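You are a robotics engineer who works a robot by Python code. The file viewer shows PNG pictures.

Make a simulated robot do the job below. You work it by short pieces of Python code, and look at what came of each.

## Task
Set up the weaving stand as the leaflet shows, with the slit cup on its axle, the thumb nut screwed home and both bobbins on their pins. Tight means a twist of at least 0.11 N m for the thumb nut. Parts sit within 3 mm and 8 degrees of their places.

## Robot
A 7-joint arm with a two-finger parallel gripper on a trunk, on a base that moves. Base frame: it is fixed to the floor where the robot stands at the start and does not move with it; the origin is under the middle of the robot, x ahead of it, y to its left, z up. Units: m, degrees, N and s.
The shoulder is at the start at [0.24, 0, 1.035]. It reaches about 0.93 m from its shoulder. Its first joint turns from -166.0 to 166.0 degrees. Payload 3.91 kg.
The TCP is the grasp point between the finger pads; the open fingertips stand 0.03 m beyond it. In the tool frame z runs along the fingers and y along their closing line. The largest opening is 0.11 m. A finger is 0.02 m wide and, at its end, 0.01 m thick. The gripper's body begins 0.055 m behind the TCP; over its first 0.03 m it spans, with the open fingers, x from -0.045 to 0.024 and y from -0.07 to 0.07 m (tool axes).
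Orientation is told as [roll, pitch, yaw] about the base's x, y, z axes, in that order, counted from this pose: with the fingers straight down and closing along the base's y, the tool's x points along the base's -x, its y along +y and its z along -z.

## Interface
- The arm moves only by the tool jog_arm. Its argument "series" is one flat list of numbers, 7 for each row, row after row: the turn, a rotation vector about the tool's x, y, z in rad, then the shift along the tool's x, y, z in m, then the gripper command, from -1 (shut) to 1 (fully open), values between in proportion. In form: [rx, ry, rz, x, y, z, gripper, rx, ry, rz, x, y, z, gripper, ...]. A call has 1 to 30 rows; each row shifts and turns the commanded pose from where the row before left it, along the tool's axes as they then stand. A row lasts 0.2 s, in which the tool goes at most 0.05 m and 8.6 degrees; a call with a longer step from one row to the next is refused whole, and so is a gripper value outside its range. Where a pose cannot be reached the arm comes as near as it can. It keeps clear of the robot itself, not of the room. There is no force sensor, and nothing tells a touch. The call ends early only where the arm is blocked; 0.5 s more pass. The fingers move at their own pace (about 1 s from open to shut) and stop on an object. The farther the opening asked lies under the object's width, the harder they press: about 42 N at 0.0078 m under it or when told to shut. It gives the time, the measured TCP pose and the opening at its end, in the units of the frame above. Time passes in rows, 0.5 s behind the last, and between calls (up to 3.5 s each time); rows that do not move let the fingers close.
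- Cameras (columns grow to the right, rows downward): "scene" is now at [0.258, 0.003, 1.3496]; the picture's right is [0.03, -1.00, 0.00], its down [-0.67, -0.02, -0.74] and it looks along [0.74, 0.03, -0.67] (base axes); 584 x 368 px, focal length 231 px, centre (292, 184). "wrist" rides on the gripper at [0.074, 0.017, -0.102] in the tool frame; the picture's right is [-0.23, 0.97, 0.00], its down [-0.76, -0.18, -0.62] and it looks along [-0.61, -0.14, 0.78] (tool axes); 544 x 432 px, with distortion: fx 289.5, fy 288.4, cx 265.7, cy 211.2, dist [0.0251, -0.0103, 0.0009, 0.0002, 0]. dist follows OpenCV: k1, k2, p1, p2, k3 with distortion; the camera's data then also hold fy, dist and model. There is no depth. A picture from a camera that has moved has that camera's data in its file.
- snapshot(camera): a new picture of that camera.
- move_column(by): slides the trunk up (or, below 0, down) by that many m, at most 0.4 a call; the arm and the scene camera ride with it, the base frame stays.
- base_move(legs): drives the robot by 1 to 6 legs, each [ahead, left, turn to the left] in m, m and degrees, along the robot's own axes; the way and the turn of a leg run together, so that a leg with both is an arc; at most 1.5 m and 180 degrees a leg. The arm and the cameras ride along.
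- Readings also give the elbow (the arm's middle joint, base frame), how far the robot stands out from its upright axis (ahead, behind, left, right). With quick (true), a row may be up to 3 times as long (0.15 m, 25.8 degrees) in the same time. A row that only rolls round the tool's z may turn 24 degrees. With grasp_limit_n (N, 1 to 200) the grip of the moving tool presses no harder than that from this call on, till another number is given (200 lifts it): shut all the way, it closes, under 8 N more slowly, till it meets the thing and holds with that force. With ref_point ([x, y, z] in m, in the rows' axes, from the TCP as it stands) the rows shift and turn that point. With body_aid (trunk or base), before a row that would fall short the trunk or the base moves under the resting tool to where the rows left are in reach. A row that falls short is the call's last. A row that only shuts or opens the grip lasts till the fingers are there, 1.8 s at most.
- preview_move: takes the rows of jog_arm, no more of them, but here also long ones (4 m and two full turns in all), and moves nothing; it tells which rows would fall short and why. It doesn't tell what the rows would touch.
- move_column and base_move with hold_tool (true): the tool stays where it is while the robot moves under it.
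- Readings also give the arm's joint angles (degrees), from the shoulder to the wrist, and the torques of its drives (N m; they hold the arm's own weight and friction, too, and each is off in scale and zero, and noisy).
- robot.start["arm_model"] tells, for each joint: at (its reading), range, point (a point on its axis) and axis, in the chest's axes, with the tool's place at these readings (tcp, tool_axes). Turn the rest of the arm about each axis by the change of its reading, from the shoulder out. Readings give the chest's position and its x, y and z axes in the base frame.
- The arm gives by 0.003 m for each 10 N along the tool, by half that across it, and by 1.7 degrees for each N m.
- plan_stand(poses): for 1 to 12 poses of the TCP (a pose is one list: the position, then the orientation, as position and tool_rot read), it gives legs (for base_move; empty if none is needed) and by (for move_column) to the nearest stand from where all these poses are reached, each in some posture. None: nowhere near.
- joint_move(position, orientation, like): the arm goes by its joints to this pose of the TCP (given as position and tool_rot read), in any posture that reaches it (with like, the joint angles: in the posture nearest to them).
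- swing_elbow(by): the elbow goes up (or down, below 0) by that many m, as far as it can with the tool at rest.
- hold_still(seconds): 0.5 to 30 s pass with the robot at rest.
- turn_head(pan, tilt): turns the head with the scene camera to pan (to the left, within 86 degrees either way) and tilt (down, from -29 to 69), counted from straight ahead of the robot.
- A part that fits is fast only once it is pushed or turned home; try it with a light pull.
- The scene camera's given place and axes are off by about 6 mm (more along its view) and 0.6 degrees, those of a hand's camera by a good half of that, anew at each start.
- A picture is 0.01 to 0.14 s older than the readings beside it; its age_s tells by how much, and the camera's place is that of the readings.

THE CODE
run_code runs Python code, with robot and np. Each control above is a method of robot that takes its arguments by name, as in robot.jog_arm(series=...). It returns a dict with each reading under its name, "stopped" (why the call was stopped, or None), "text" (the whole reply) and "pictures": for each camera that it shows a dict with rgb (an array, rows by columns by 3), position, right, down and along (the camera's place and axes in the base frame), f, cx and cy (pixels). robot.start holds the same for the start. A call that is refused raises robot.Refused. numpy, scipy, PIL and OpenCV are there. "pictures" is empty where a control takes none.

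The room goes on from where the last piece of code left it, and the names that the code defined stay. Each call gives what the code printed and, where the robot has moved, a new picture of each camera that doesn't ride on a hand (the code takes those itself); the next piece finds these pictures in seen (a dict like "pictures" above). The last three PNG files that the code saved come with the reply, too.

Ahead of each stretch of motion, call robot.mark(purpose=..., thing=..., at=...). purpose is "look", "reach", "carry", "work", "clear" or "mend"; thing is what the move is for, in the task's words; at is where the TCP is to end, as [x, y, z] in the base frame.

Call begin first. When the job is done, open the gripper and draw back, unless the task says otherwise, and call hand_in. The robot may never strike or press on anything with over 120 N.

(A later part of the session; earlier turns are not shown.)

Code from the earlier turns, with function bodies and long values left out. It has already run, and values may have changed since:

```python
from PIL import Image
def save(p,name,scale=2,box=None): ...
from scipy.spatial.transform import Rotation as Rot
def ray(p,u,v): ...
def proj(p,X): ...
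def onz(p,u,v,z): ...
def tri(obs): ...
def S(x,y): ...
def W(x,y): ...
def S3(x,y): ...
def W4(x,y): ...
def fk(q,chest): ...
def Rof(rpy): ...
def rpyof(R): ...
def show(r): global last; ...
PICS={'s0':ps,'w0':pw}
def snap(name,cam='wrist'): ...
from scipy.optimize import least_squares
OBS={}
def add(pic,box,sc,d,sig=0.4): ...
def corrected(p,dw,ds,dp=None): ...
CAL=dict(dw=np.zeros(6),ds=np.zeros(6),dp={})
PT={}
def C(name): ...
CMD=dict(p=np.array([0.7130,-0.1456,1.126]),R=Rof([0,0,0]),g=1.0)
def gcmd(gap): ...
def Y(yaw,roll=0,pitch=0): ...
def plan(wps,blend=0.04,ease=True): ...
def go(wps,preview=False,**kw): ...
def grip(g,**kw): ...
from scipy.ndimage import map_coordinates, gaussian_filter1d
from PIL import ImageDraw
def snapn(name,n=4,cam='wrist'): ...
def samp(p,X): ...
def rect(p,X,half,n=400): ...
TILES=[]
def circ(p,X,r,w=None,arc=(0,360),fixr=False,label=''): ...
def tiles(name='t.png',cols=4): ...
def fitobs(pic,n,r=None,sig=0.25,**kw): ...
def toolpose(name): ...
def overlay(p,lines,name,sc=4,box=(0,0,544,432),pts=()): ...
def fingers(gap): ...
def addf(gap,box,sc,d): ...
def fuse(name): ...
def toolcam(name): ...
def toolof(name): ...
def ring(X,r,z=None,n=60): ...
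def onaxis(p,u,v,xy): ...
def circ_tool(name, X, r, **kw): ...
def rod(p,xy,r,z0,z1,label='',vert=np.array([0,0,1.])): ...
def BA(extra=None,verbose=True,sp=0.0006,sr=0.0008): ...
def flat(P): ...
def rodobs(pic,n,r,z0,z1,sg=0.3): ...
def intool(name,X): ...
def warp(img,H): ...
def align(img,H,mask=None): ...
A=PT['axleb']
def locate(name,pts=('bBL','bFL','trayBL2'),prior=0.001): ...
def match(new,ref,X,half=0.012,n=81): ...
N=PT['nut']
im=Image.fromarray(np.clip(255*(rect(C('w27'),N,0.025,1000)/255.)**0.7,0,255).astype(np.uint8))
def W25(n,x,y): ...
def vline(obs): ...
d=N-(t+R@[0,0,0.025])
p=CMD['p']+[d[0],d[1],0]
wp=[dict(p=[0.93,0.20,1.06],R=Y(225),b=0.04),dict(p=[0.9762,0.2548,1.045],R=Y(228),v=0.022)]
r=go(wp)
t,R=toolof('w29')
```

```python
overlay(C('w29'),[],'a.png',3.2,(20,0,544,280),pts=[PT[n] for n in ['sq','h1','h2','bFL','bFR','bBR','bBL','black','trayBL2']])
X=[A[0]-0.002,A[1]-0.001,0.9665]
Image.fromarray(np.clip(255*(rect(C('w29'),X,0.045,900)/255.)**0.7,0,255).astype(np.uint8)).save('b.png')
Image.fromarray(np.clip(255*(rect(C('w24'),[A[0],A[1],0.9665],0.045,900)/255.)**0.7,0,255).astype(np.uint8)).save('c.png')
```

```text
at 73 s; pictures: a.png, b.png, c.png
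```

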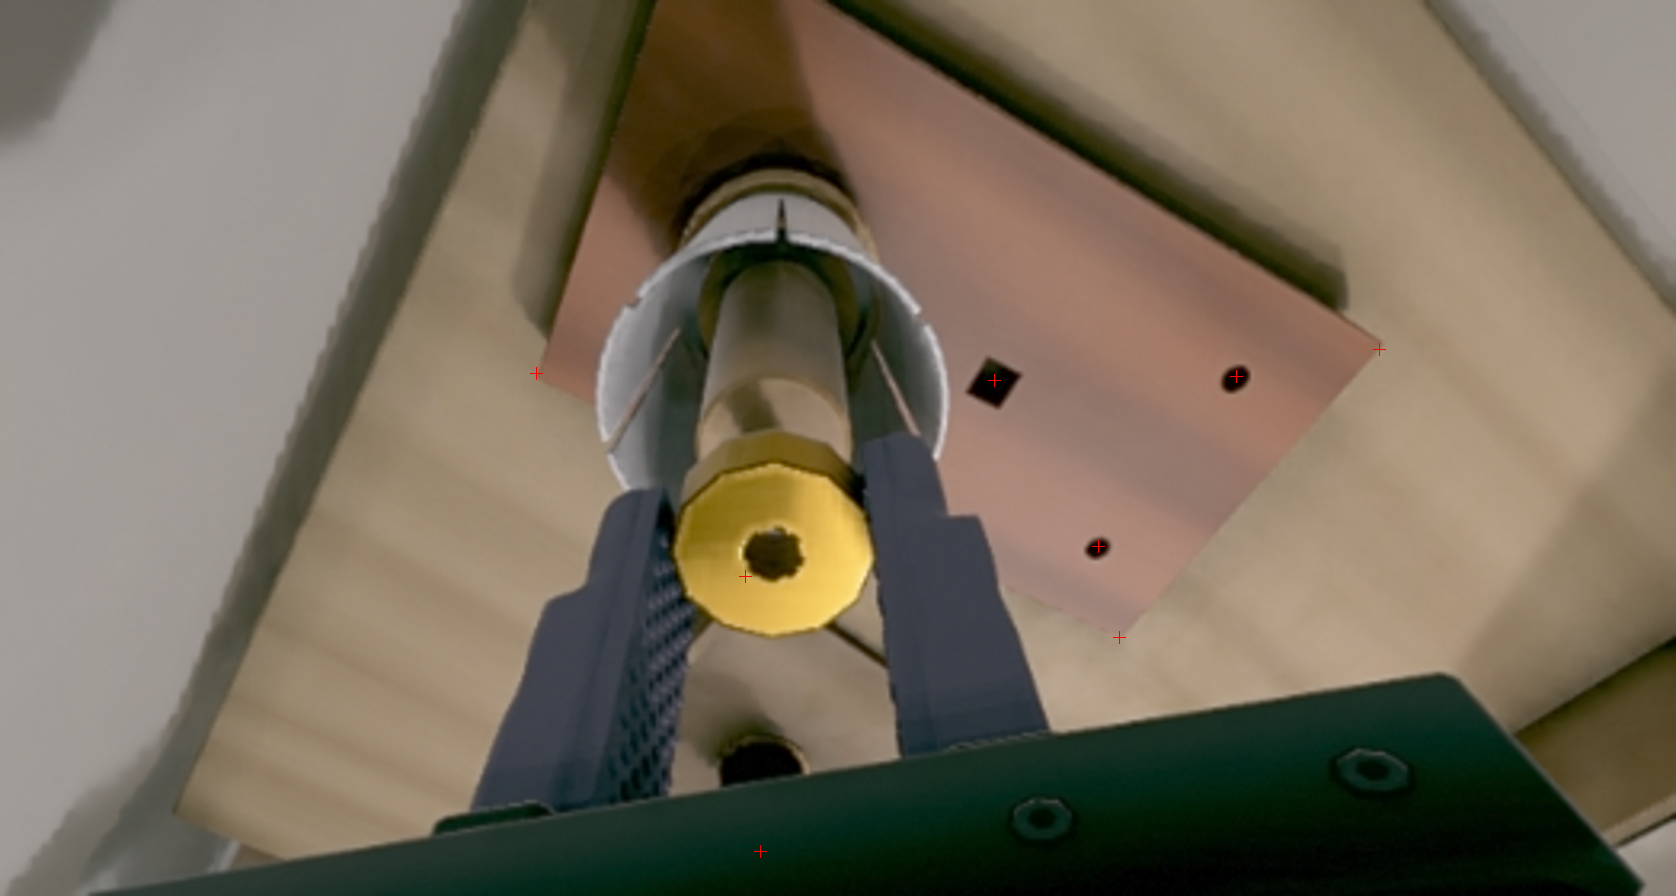

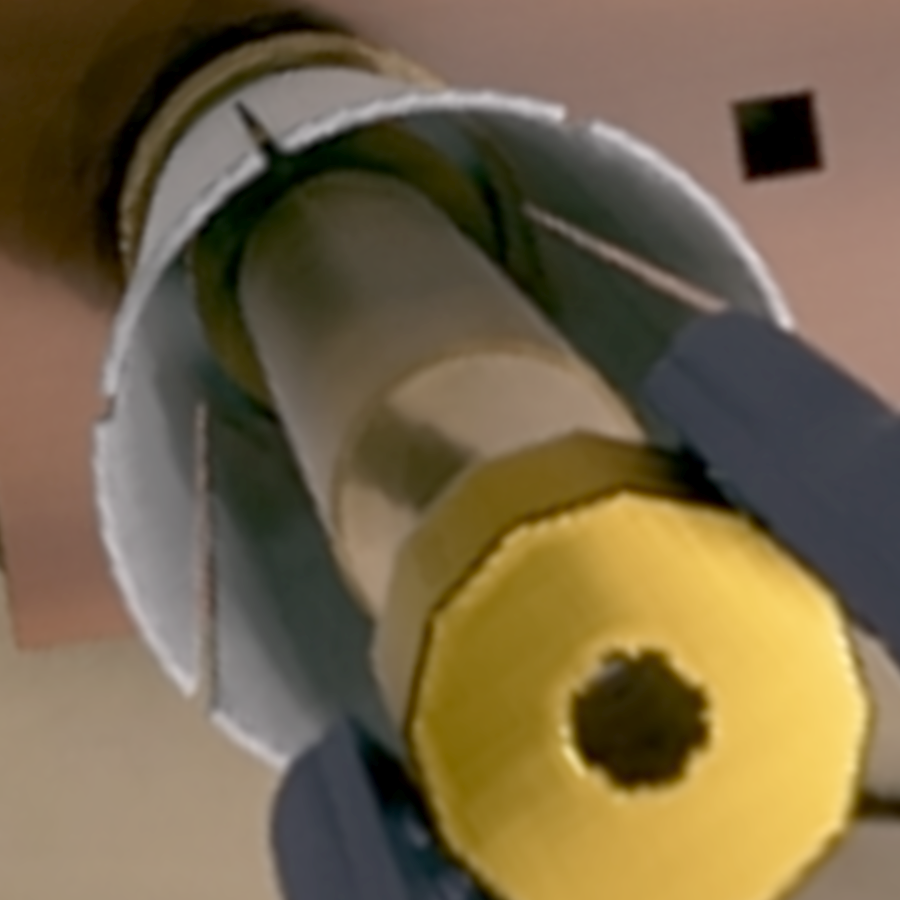

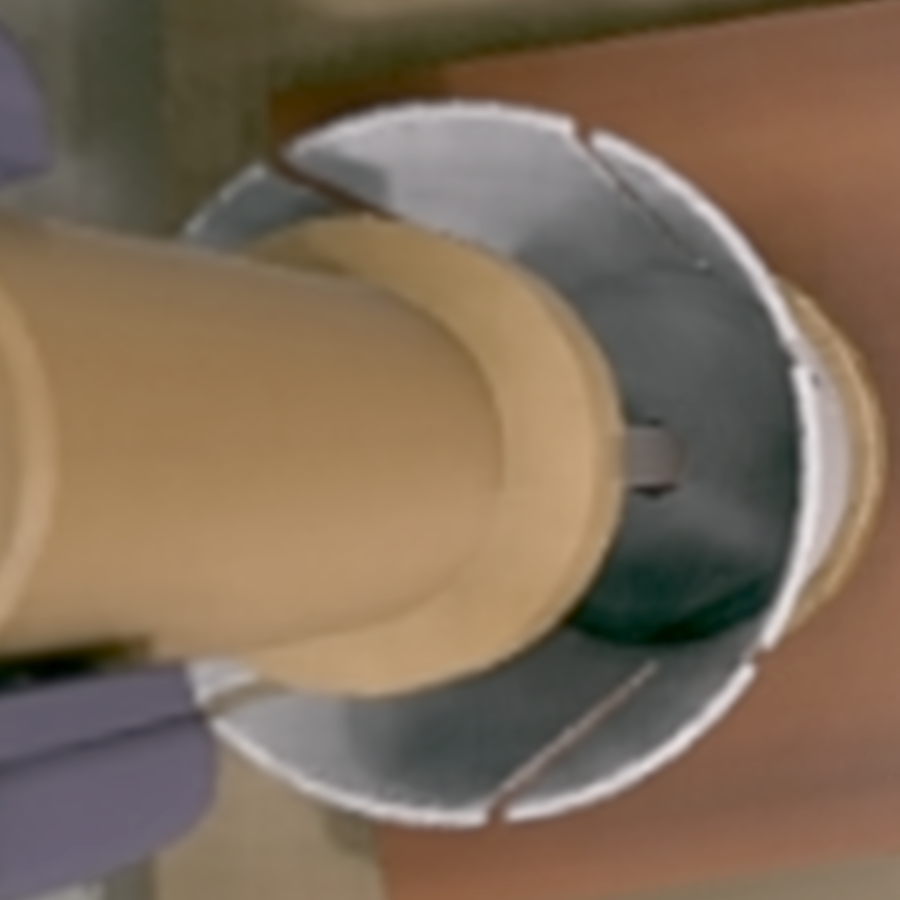

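```python
add('w29',(20,0),3.2,dict(bFL=(538,376),bFR=(1119,636),bBR=(1383,345),sq=(994,383)),0.4)
for n in ('h1','h2'): fitobs('w29',n,r=0.004)
def transfer(new,ref,n,sig=0.4,half=0.012):
    fuse(new);d,cc=match(new,ref,PT[n],half);uv=proj(C(new),PT[n]+d)[0]
    if (ref,n) in OBS: uv=uv+(np.array(OBS[(ref,n)][:2])-proj(C(ref),PT[n])[0])
    print(new,n,np.round(d*1000,1),round(cc,2))
    if cc>0.85: OBS[(new,n)]=(*uv,sig)
for w_ in ('w23','w24'):
    for n in ('bFL','bBL'): transfer(w_,'w22',n)
add('w26',(170,40),6,dict(bFL=(1020,692)),0.4);add('w19',(150,0),5,dict(bFL=(961,806)),0.4)
def outer(p,X,r,arc,w=0.002,sign=-1,fixr=False,label=''):
    X=np.array(X,float);ang=np.radians(np.linspace(*arc,80));D=np.stack([np.cos(ang),np.sin(ang),0*ang],1)
    for it in range(3):
        rr=np.linspace(r-w,r+w,61);I=samp(p,X+D[:,None,:]*rr[None,:,None]).mean(2);g=sign*gaussian_filter1d(I,2,axis=1,order=1,mode='nearest')
        k=g[:,3:-3].argmax(1)+3;E=X[:2]+D[:,:2]*rr[k][:,None];stg=g[np.arange(len(k)),k];wt=np.clip(stg/np.median(stg),0,1)
        s=least_squares(lambda x:wt*(np.linalg.norm(E-x[:2],axis=1)-(r if fixr else x[2]))/0.0002,[X[0],X[1],r],loss='cauchy',x_scale=1e-3)
        X[:2]=s.x[:2];r=r if fixr else s.x[2];w=max(w*.7,0.001)
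    half=r*1.3+0.002;im=Image.fromarray(rect(p,X,half));d=ImageDraw.Draw(im);sc=200/half
    for e in E: u,v=200-(e[1]-X[1])*sc,200-(e[0]-X[0])*sc;d.ellipse([u-1,v-1,u+1,v+1],fill=(0,255,0))
    d.ellipse([200-r*sc,200-r*sc,200+r*sc,200+r*sc],outline=(255,0,0));d.text((4,4),'%s r=%.2f'%(label,r*1000),fill=(255,255,255));TILES.append(im)
    return X,r,proj(p,X)[0]
TILES.clear()
for w_,arc in [('w24',(-195,45)),('w26',(-170,-10)),('w29',(-60,150))]:
    fuse(w_);X,rr,uv=outer(C(w_),[0.976,0.2543,0.967],0.0361,arc,label=w_);print(w_,X,rr);OBS[(w_,'rim2')]=(*uv,0.4)
PT['rim2']=np.array([0.976,0.2543,0.967])
X,rr,uv=circ(C('w26'),[0.9767,0.2545,0.9825],0.015,label='w26');print(X,rr);OBS[('w26','slv2')]=(*uv,0.4)
X,rr,uv=circ(C('w29'),[0.9747,0.2536,0.9825],0.015,w=0.001,arc=(-35,105),fixr=True,label='w29');print(X,rr);OBS[('w29','slv2')]=(*uv,0.6);PT['slv2']=np.array([0.976,0.2543,0.983])
BA(extra=flat,verbose=['axleb','rim2','slv2','sq','h1','h2','bFL']);A=PT['axleb']
for w_ in ('w24','w26','w29'): print(w_,np.round(CAL['dp'][w_]*1000,1),toolof(w_)[0])
tiles()
```

```text
w29 h1 [1.0308 0.1181 0.8633] r 4.28 duv 
w29 h2 [0.9635 0.1079 0.8633] r 4.24 duv 
w23 bFL [-0.   0.3  0. ] 0.94
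w23 bBL [-0.3  1.2  0. ] 0.98
w24 bFL [ 0.2 -0.8  0. ] 0.95
w24 bBL [ 2.5 -0.3  0. ] 0.86
w24 [0.9756 0.2535 0.967 ] 0.036033297866601206
w26 [0.9762 0.2538 0.967 ] 0.0361646728930138
w29 [0.9747 0.2531 0.967 ] 0.03603498297967437
[0.9768 0.2533 0.9825] 0.015035246082395903
[0.9745 0.2534 0.9825] 0.015
dw [ 0.002   0.0032 -0.0024 -0.0022  0.0003 -0.0038] +- [0.0002 0.0007 0.001  0.0015 0.0011 0.001 ] cost 60.7
axleb [0.9771 0.2542 0.8638] [0.3 0.5 1.3]
sq [0.9877 0.1794 0.8636] [0.4 0.4 1.3]
h1 [1.0313 0.1183 0.8636] [0.4 0.5 1.3]
h2 [0.9641 0.1081 0.8637] [0.4 0.4 1.3]
bFL [0.9075 0.2985 0.8637] [0.4 0.4 1.3]
rim2 [0.9756 0.2534 0.9681] [0.4 0.4 1.4]
slv2 [0.976  0.2531 0.9833] [0.5 0.6 1.5]
bad {('w24', 'bBL'): array([2.4, 0.2]), ('w29', 'slv2'): array([ 1.4, -0.5])}
w24 [-0.1  0.3 -0.   0.2  0.2  0.1] [0.9764 0.2536 1.0881]
w26 [-0.6  0.3 -0.  -0.  -0.1  0. ] [0.9762 0.2533 0.993 ]
w29 [ 0.5  0.   0.2  0.   0.  -0. ] [0.9785 0.2538 1.0448]
at 73 s; pictures: t.png
```

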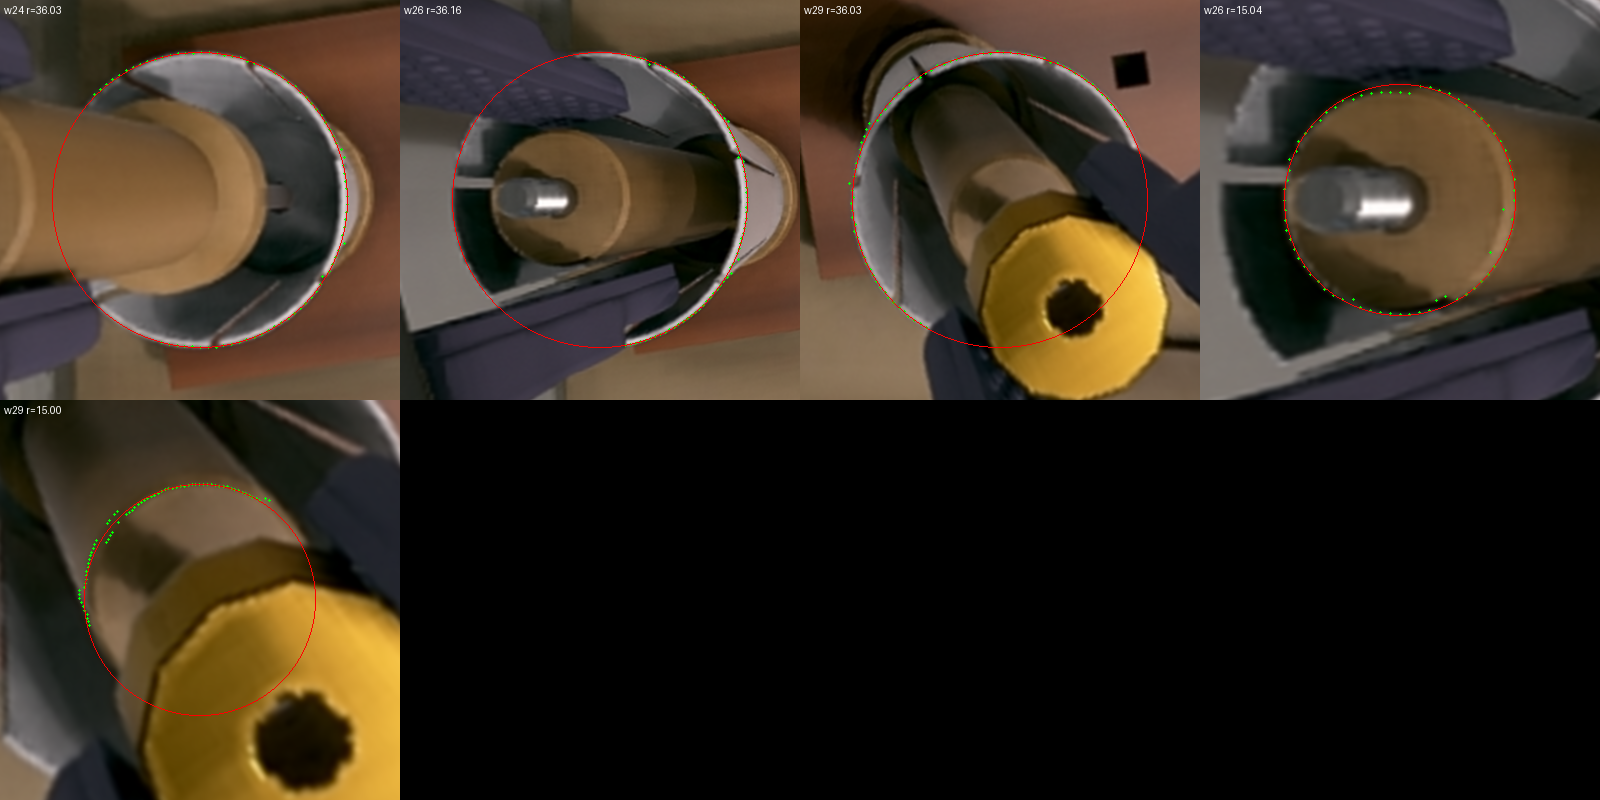

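```python
del OBS[('w24','bBL')]
def axtip(name,arc):
    fuse(name);X,rr,uv=outer(C(name),[0.9755,0.2535,0.968],0.0361,arc,label=name);t,R=toolof(name);return X,rr,t,R
r=go([dict(p=[0.9731,0.2538,1.0335],v=0.008)])
snapn('w30');X,rr,t,R=axtip('w30',(-60,150));print('rim',X,rr,'nut',t+R@[0.0008,-0.0001,0.032])
overlay(C('w30'),[ring(X,0.015,0.9833)],'a.png',6,(170,20,360,240));tiles()
```

```text
t 74.2 stopped None pos [0.977, 0.2525, 1.0332] rot [0.0, 0.2, -132.3] gap 0.0307 
  q [-60.5, 102.1, 98.2, 56.9, 75.6, 89.8, -43.2] elbow [0.6213, 0.1889, 1.2324] chest [0.3142, -0.1011, 1.1623] 
  tau [-0.49, 21.73, -7.3, -2.15, 0.25, -0.1, 0.05]
  rows 3 cmd [0.9731 0.2538 1.0335] err mm [ 3.9 -1.3 -0.3] rot err [ 0.15 -0.13 -0.3 ]
rim [0.9763 0.2531 0.968 ] 0.03562144597363955 nut [0.9765 0.2529 1.0008]
at 74 s; pictures: scene, a.png, t.png
```

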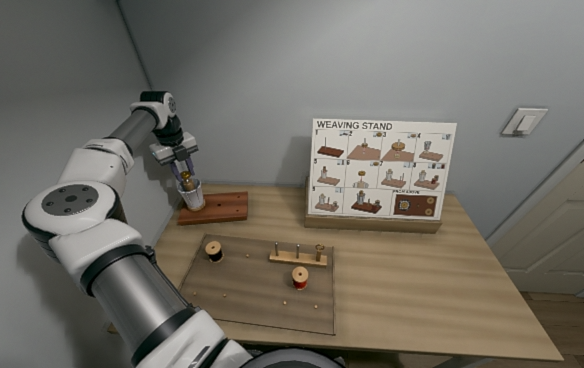

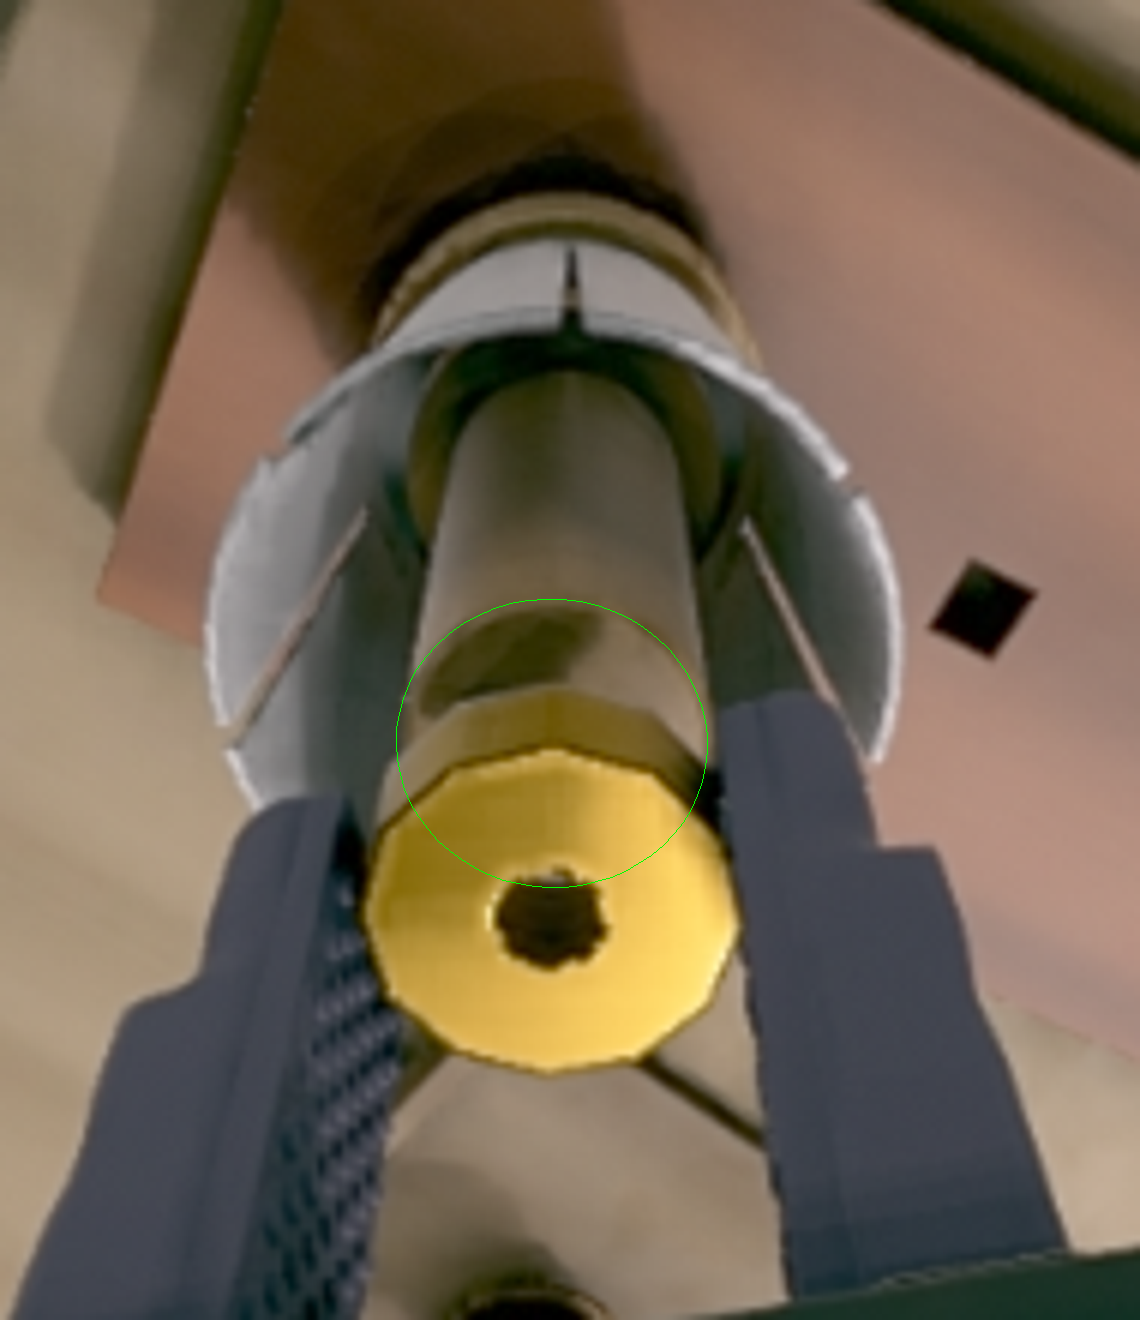

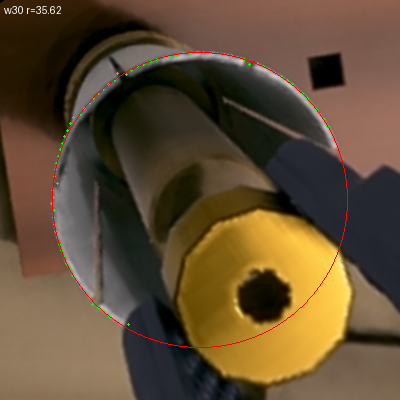

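```python
r=go([dict(p=[0.9734,0.2538,1.0235],v=0.003)])
def nutz(name):
    fuse(name);t,R=toolof(name);H,rr,_=circ_tool(name,[0.0007,0,0.018],0.015,w=0.0015,label=name);print('tool',t,'nut in hand',H,round(rr*1000,2))
snapn('w31');nutz('w31');X,rr,t,R=axtip('w31',(-60,150));print('rim',X,rr,'nut',t+R@[0.0008,-0.0001,0.032])
overlay(C('w31'),[],'a.png',6,(170,20,360,240));tiles()
```

```text
t 75.4 stopped None pos [0.9765, 0.2519, 1.0244] rot [0.0, 0.2, -132.3] gap 0.0307 
  q [-60.6, 101.4, 98.6, 57.3, 76.0, 89.0, -43.4] elbow [0.6198, 0.189, 1.2272] chest [0.3142, -0.1011, 1.1623] 
  tau [-1.25, 21.75, -7.37, -2.1, 0.2, -0.12, 0.09]
  rows 5 cmd [0.9734 0.2538 1.0235] err mm [ 3.1 -1.9  0.9] rot err [ 0.15 -0.13 -0.3 ]
tool [0.9764 0.2521 1.0238] nut in hand [ 0.0007 -0.0001  0.018 ] 15.0
rim [0.976 0.253 0.968] 0.03584216476987821 nut [0.9768 0.2529 0.9918]
at 75 s; pictures: scene, a.png, t.png
```

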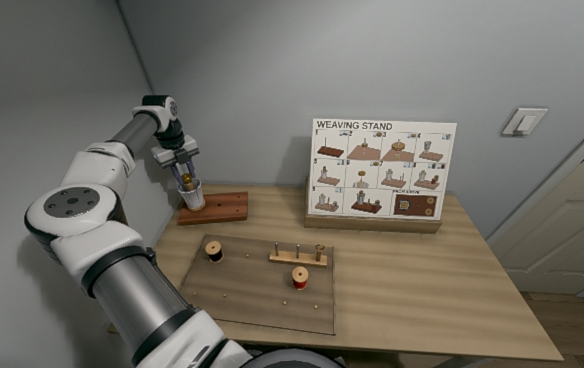

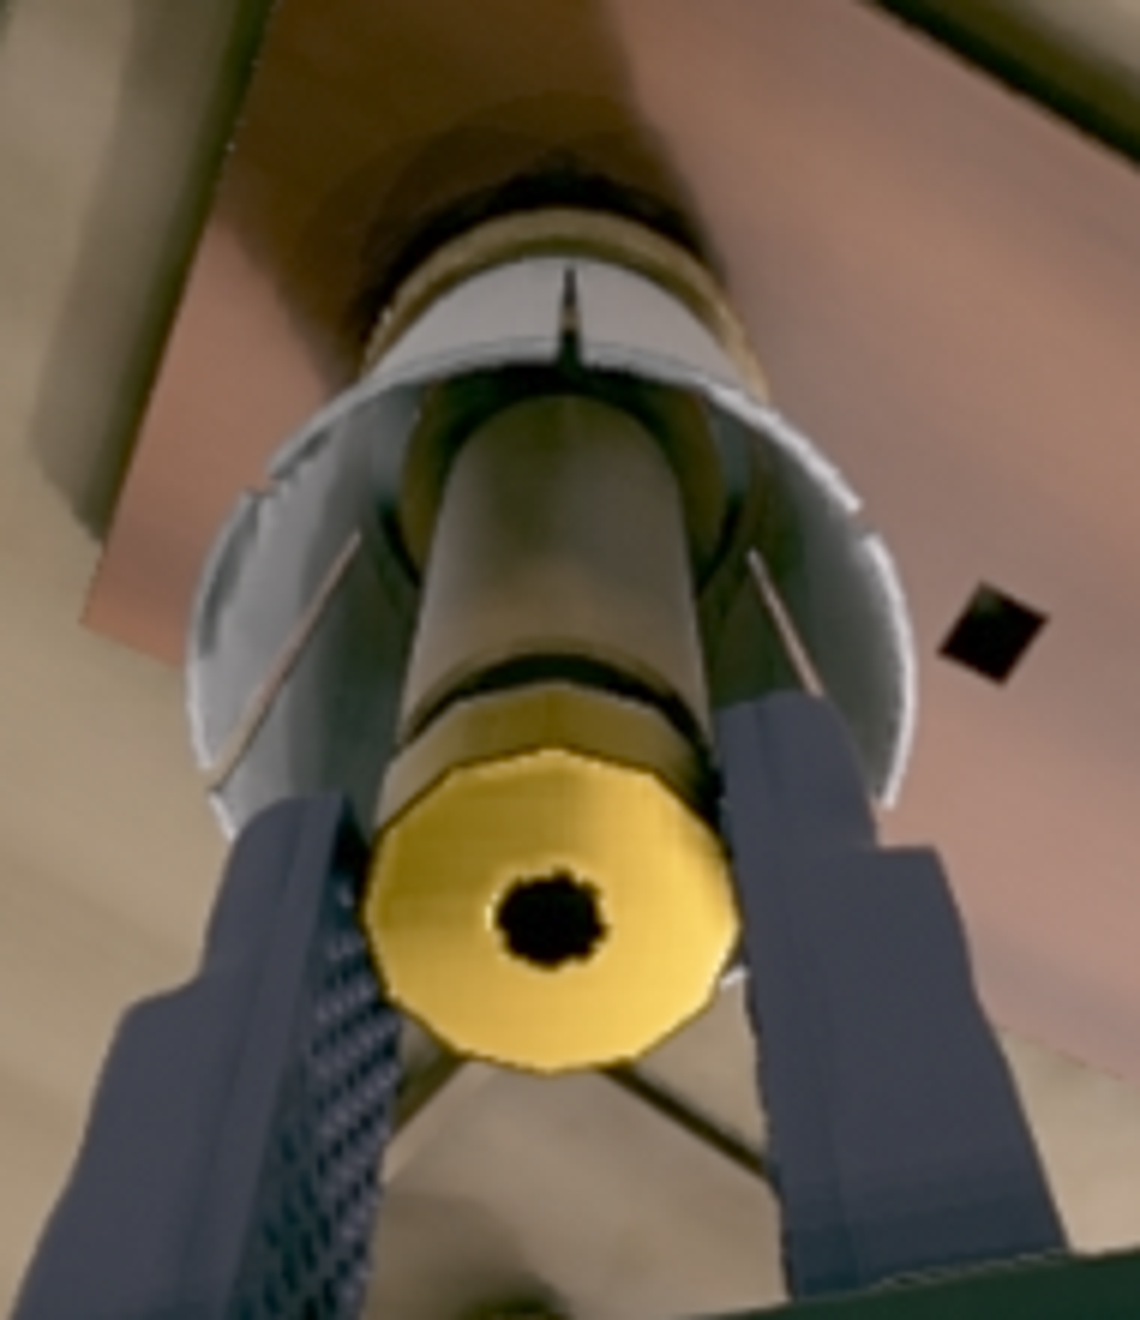

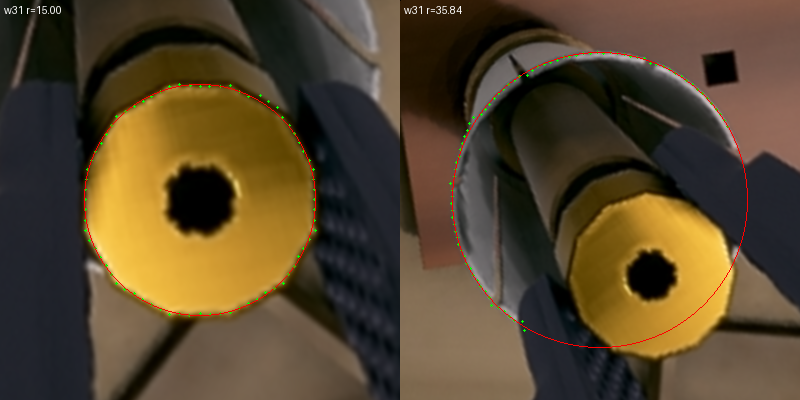

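```python
r=go([dict(p=[0.9732,0.2538,1.0200],v=0.002)])
snapn('w32');nutz('w32');X,rr,t,R=axtip('w32',(-60,150));print('rim',X,rr,'nut',t+R@[0.0008,-0.0001,0.032])
overlay(C('w32'),[],'a.png',6,(170,20,360,240));TILES.clear()
```

```text
t 76.1 stopped None pos [0.9767, 0.2511, 1.024] rot [0.0, 0.2, -132.3] gap 0.0308 
  q [-60.5, 101.3, 98.7, 57.3, 76.0, 88.9, -43.4] elbow [0.6194, 0.1905, 1.227] chest [0.314, -0.1012, 1.1624] 
  tau [-0.72, 18.77, -6.03, -2.11, 0.2, -0.03, 0.12]
  rows 3 cmd [0.9732 0.2538 1.02  ] err mm [ 3.5 -2.7  4. ] rot err [ 0.15 -0.13 -0.3 ]
tool [0.9764 0.2517 1.0232] nut in hand [ 0.0008 -0.      0.018 ] 14.98
rim [0.9759 0.2522 0.968 ] 0.03600073887603788 nut [0.9769 0.2525 0.9912]
at 76 s; pictures: scene, a.png
```

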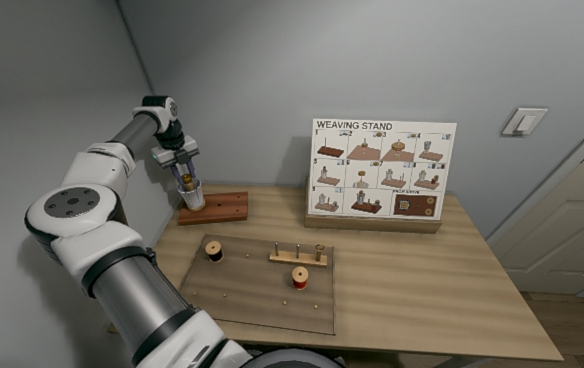

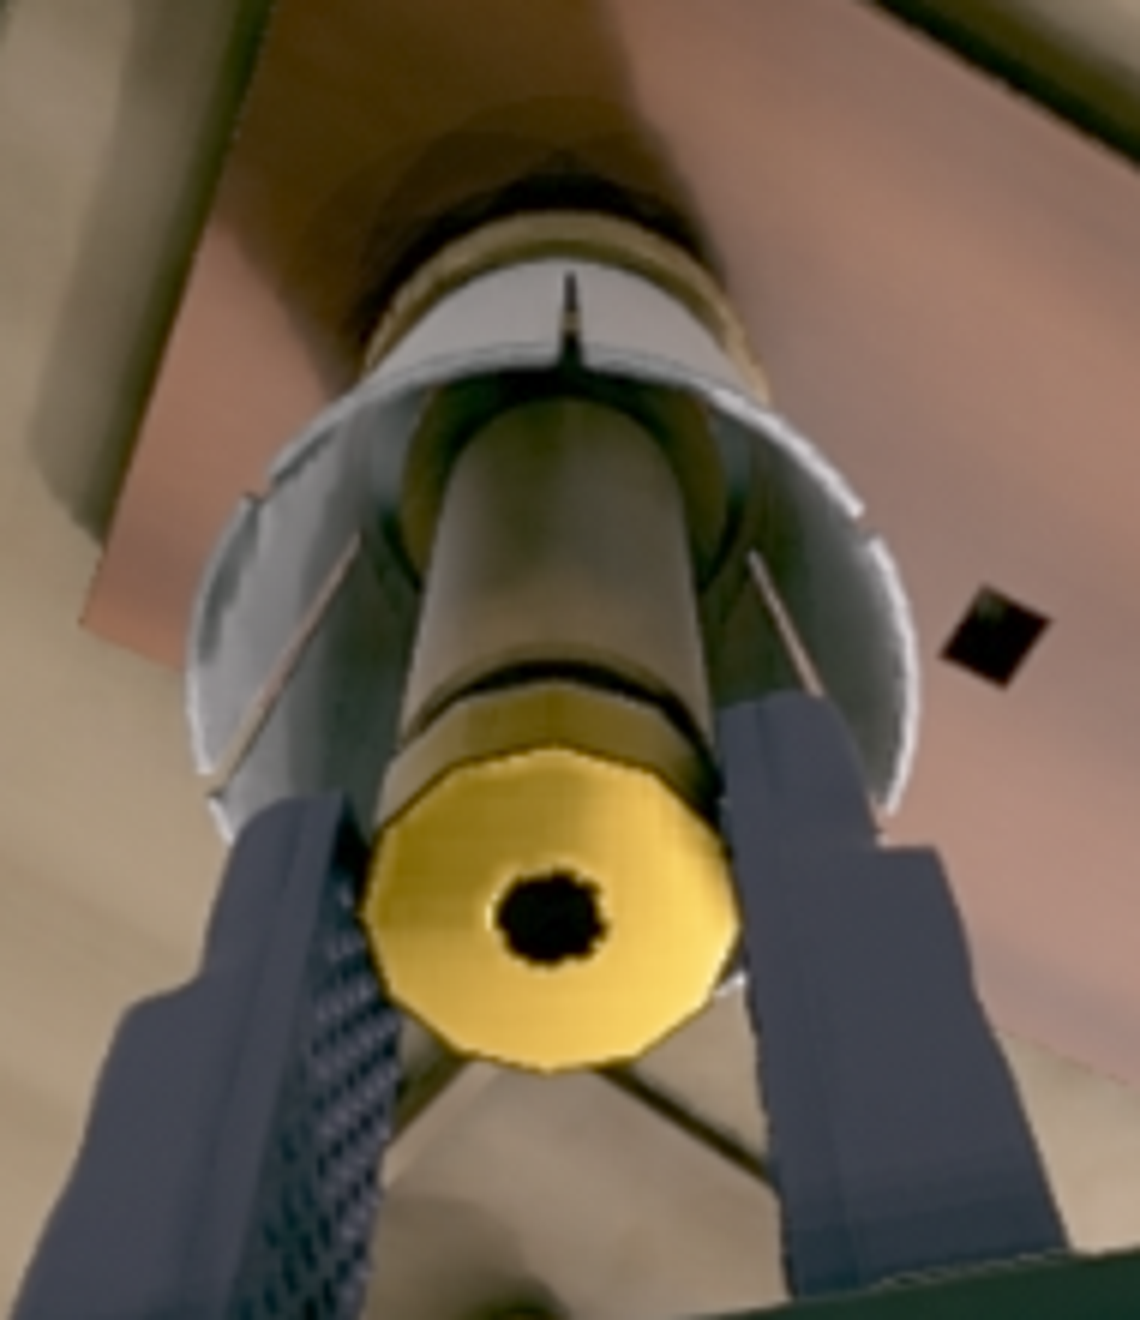

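```python
def twist(deg,dz=0.0,ecc=(0,0),step=21,g=None,ease=True,run=True,**kw):
    """clockwise from above for deg>0, about the tool point ecc"""
    n=max(1,int(np.ceil(abs(deg)/step)))
    w=np.ones(n)
    if ease and n>=4: w=np.r_[0.5,np.ones(n-1),0.5]
    w=w/w.sum();rows=[];e=np.r_[ecc,0];p,R=CMD['p'].copy(),CMD['R'].copy();g=CMD['g'] if g is None else g
    for f_ in w:
        a=np.radians(deg)*f_;Q=Rot.from_rotvec([0,0,a]).as_matrix();sh=e-Q@e+[0,0,dz*f_]
        rows.append(np.r_[0,0,a,sh,g]);p=p+R@sh;R=R@Q
    if not run: return rows,p,R
    r=robot.jog_arm(series=[float(x) for x in np.ravel(rows)],**kw);CMD.update(p=p,R=R,g=g);show(r)
    print('  err mm',np.round((np.array(r['position'])-p)*1000,1),'rot err',np.round(np.degrees(Rot.from_matrix(Rof(r['tool_rot'])@R.T).as_rotvec()),2))
    return r
robot.mark(purpose='work',thing='thumb nut',at=[0.976,0.253,1.0155])
rows,_,_=twist(210,0.001,(0.0008,0),step=15,run=False);print(robot.preview_move(series=[float(x) for x in np.ravel(rows)])['text'])
try:
    r=twist(210,0.001,(0.0008,0),step=15)
except robot.Refused as e: print('refused',e)
snapn('w33');nutz('w33');overlay(C('w33'),[],'a.png',5,(130,0,400,260));TILES.clear()
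```

```text
every row is in reach
t 79.5 stopped None pos [0.9773, 0.2532, 1.0229] rot [0.0, -0.1, 18.2] gap 0.0308 
  q [-60.6, 97.1, 91.2, 56.5, 83.4, 92.8, 165.9] elbow [0.6199, 0.1953, 1.2053] chest [0.314, -0.1012, 1.1624] 
  tau [-1.64, 18.86, -5.48, -1.04, 0.11, 0.56, 0.07]
  err mm [ 2.8 -1.4  3.9] rot err [ 0.03 -0.1   0.2 ]
tool [0.9774 0.2533 1.0225] nut in hand [ 0.0007 -0.0002  0.018 ] 15.55
at 79 s; pictures: scene, a.png
```

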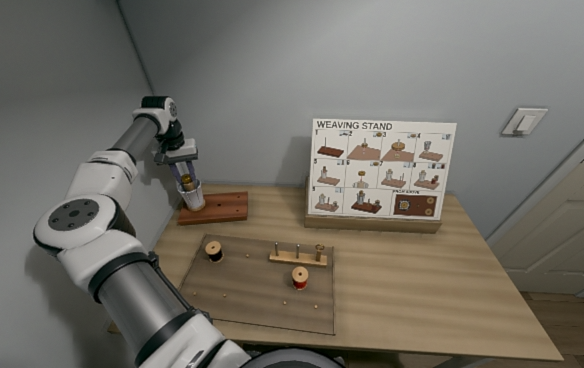

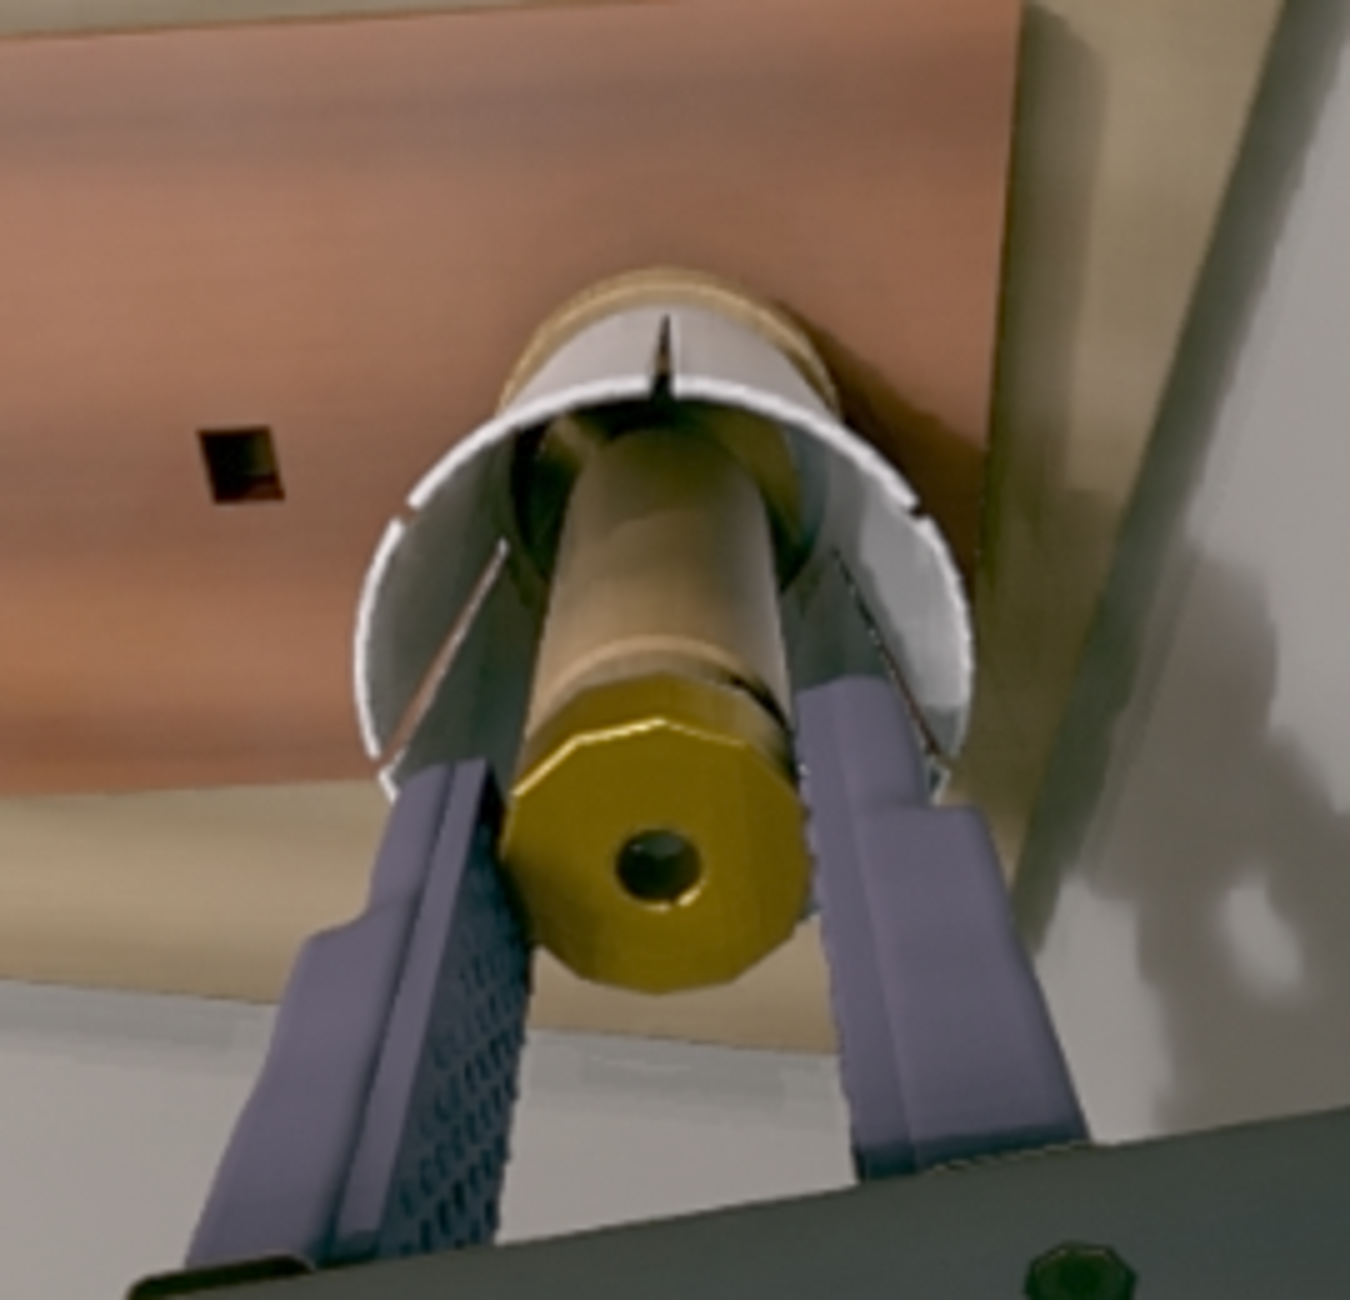

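```python
def nutheight(name):
    fuse(name);c=C(name);X,rr,uv=outer(c,[0.9765,0.2538,0.968],0.0361,(95,280),fixr=True,label=name)
    t,R=toolof(name);z=t[2]-0.018
    for it in range(2):
        H,r2,uv=circ(c,[X[0],X[1],z],0.0155,w=0.0016,label=name)
        if it==0: TILES.pop()
        z=onaxis(c,*uv,X[:2])[2]
    # phase of the twelve flats
    ang=np.radians(np.arange(0,360,2.));D=np.stack([np.cos(ang),np.sin(ang),0*ang],1);rs=np.linspace(0.0142,0.0168,53)
    I=samp(c,H+D[:,None,:]*rs[None,:,None]);g=np.linalg.norm(gaussian_filter1d(I,2,axis=1,order=1,mode='nearest'),axis=2);rad=rs[g.argmax(1)]
    m=(np.abs((np.degrees(ang)-PICS[name]['rot'][2]+180)%360-180)<55);ph=np.degrees(np.angle(((rad-rad[m].mean())*np.exp(12j*ang))[m].sum()))/12
    print(name,'rim',X[:2],'nut top z %.4f r %.2f'%(z,r2*1000),'tool',t,'vertex az %.1f'%(ph%30),'rel hand %.1f'%((ph-PICS[name]['rot'][2])%30));return z
NZ=[nutheight('w33')]
AX=np.array([0.9741,0.2545])
def cycle(zgrip,deg=210,dz=0.001,back=210,force=8,gap=0.040):
    go_=gcmd(gap);keep=dict(CMD)
    tgt=np.r_[AX,zgrip]
    rows=[np.r_[0,0,0,0,0,0,go_]];CMD['g']=go_
    r1,p,R=twist(-back,0,step=23.5,run=False,ease=False)
    d=tgt-CMD['p'];Rr=CMD['R'].copy()
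    for i,row in enumerate(r1):
        if i<2: row[3:6]=Rr.T@d/2
        Rr=Rr@Rot.from_rotvec(row[:3]).as_matrix()
    rows+=r1;CMD.update(p=tgt,R=R)
    rows+=[np.r_[0,0,0,0,0,0,go_],np.r_[0,0,0,0,0,0,-1]];CMD['g']=-1.
    if deg:
        r2,p,R=twist(deg,dz,step=23.5,run=False);rows+=r2
    try: r=robot.jog_arm(series=[float(x) for x in np.ravel(rows)],grasp_limit_n=force)
    except robot.Refused as e: CMD.update(keep);raise
    if deg: CMD.update(p=p,R=R)
    show(r);print('  err mm',np.round((np.array(r['position'])-CMD['p'])*1000,1),'rot err',np.round(np.degrees(Rot.from_matrix(Rof(r['tool_rot'])@CMD['R'].T).as_rotvec()),2));return r
r=cycle(1.0232)
snapn('w34');NZ.append(nutheight('w34'));overlay(C('w34'),[],'a.png',5,(130,0,400,260));tiles()
```

```text
w33 rim [0.9764 0.253 ] nut top z 1.0052 r 15.49 tool [0.9774 0.2533 1.0225] vertex az 4.2 rel hand 16.0
Traceback (most recent call last):
  File "code54", line 33, in <module>
    r=cycle(1.0232)
  File "code54", line 29, in cycle
    try: r=robot.jog_arm(series=[float(x) for x in np.ravel(rows)],grasp_limit_n=force)
           ~~~~~~~~~~~~~^^^^^^^^^^^^^^^^^^^^^^^^^^^^^^^^^^^^^^^^^^^^^^^^^^^^^^^^^^^^^^^
Refused: row 2 steps farther than a row can; nothing moved
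at 79 s; pictures: scene
```

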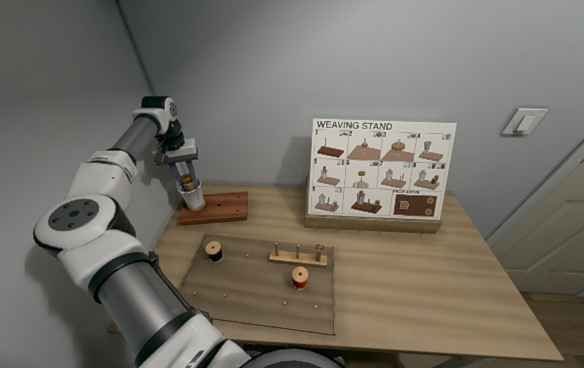

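```python
def cycle(zgrip,deg=210,dz=0.001,back=210,force=8,gap=0.040):
    go_=gcmd(gap);keep=dict(CMD)
    tgt=np.r_[AX,zgrip];d=tgt-CMD['p'];rows=[]
    if np.linalg.norm(d)>0.0008: rows.append(np.r_[0,0,0,CMD['R'].T@d,CMD['g']]);d=d*0
    rows.append(np.r_[0,0,0,0,0,0,go_]);CMD['g']=go_
    r1,p,R=twist(-back,0,step=23.5,run=False,ease=False)
    Rr=CMD['R'].copy()
    for row in r1:
        row[3:6]=Rr.T@d/len(r1);Rr=Rr@Rot.from_rotvec(row[:3]).as_matrix()
    rows+=r1;CMD.update(p=tgt,R=R)
    rows+=[np.r_[0,0,0,0,0,0,go_],np.r_[0,0,0,0,0,0,-1]];CMD['g']=-1.
    if deg:
        r2,p,R=twist(deg,dz,step=23.5,run=False);rows+=r2
    try: r=robot.jog_arm(series=[float(x) for x in np.ravel(rows)],grasp_limit_n=force)
    except robot.Refused as e: CMD.update(keep);raise
    if deg: CMD.update(p=p,R=R)
    show(r);print('  err mm',np.round((np.array(r['position'])-CMD['p'])*1000,1),'rot err',np.round(np.degrees(Rot.from_matrix(Rof(r['tool_rot'])@CMD['R'].T).as_rotvec()),2));return r
r=cycle(1.0228)
snapn('w34');NZ.append(nutheight('w34'));overlay(C('w34'),[],'a.png',5,(130,0,400,260));tiles()
```

```text
t 85.9 stopped None pos [0.9774, 0.2546, 1.0221] rot [-0.1, -0.3, 17.5] gap 0.0308 
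  q [-60.9, 97.1, 91.0, 57.0, 83.5, 92.8, 166.2] elbow [0.6183, 0.1925, 1.2022] chest [0.3142, -0.1012, 1.1623] 
  tau [-1.41, 21.56, -7.4, -1.91, 0.33, 0.06, 0.08]
  err mm [3.3 0.1 0.3] rot err [-0.   -0.32 -0.5 ]
w34 rim [0.9772 0.2541] nut top z 1.0042 r 15.52 tool [0.9773 0.2543 1.0224] vertex az 3.5 rel hand 16.0
at 86 s; pictures: scene, a.png, t.png
```

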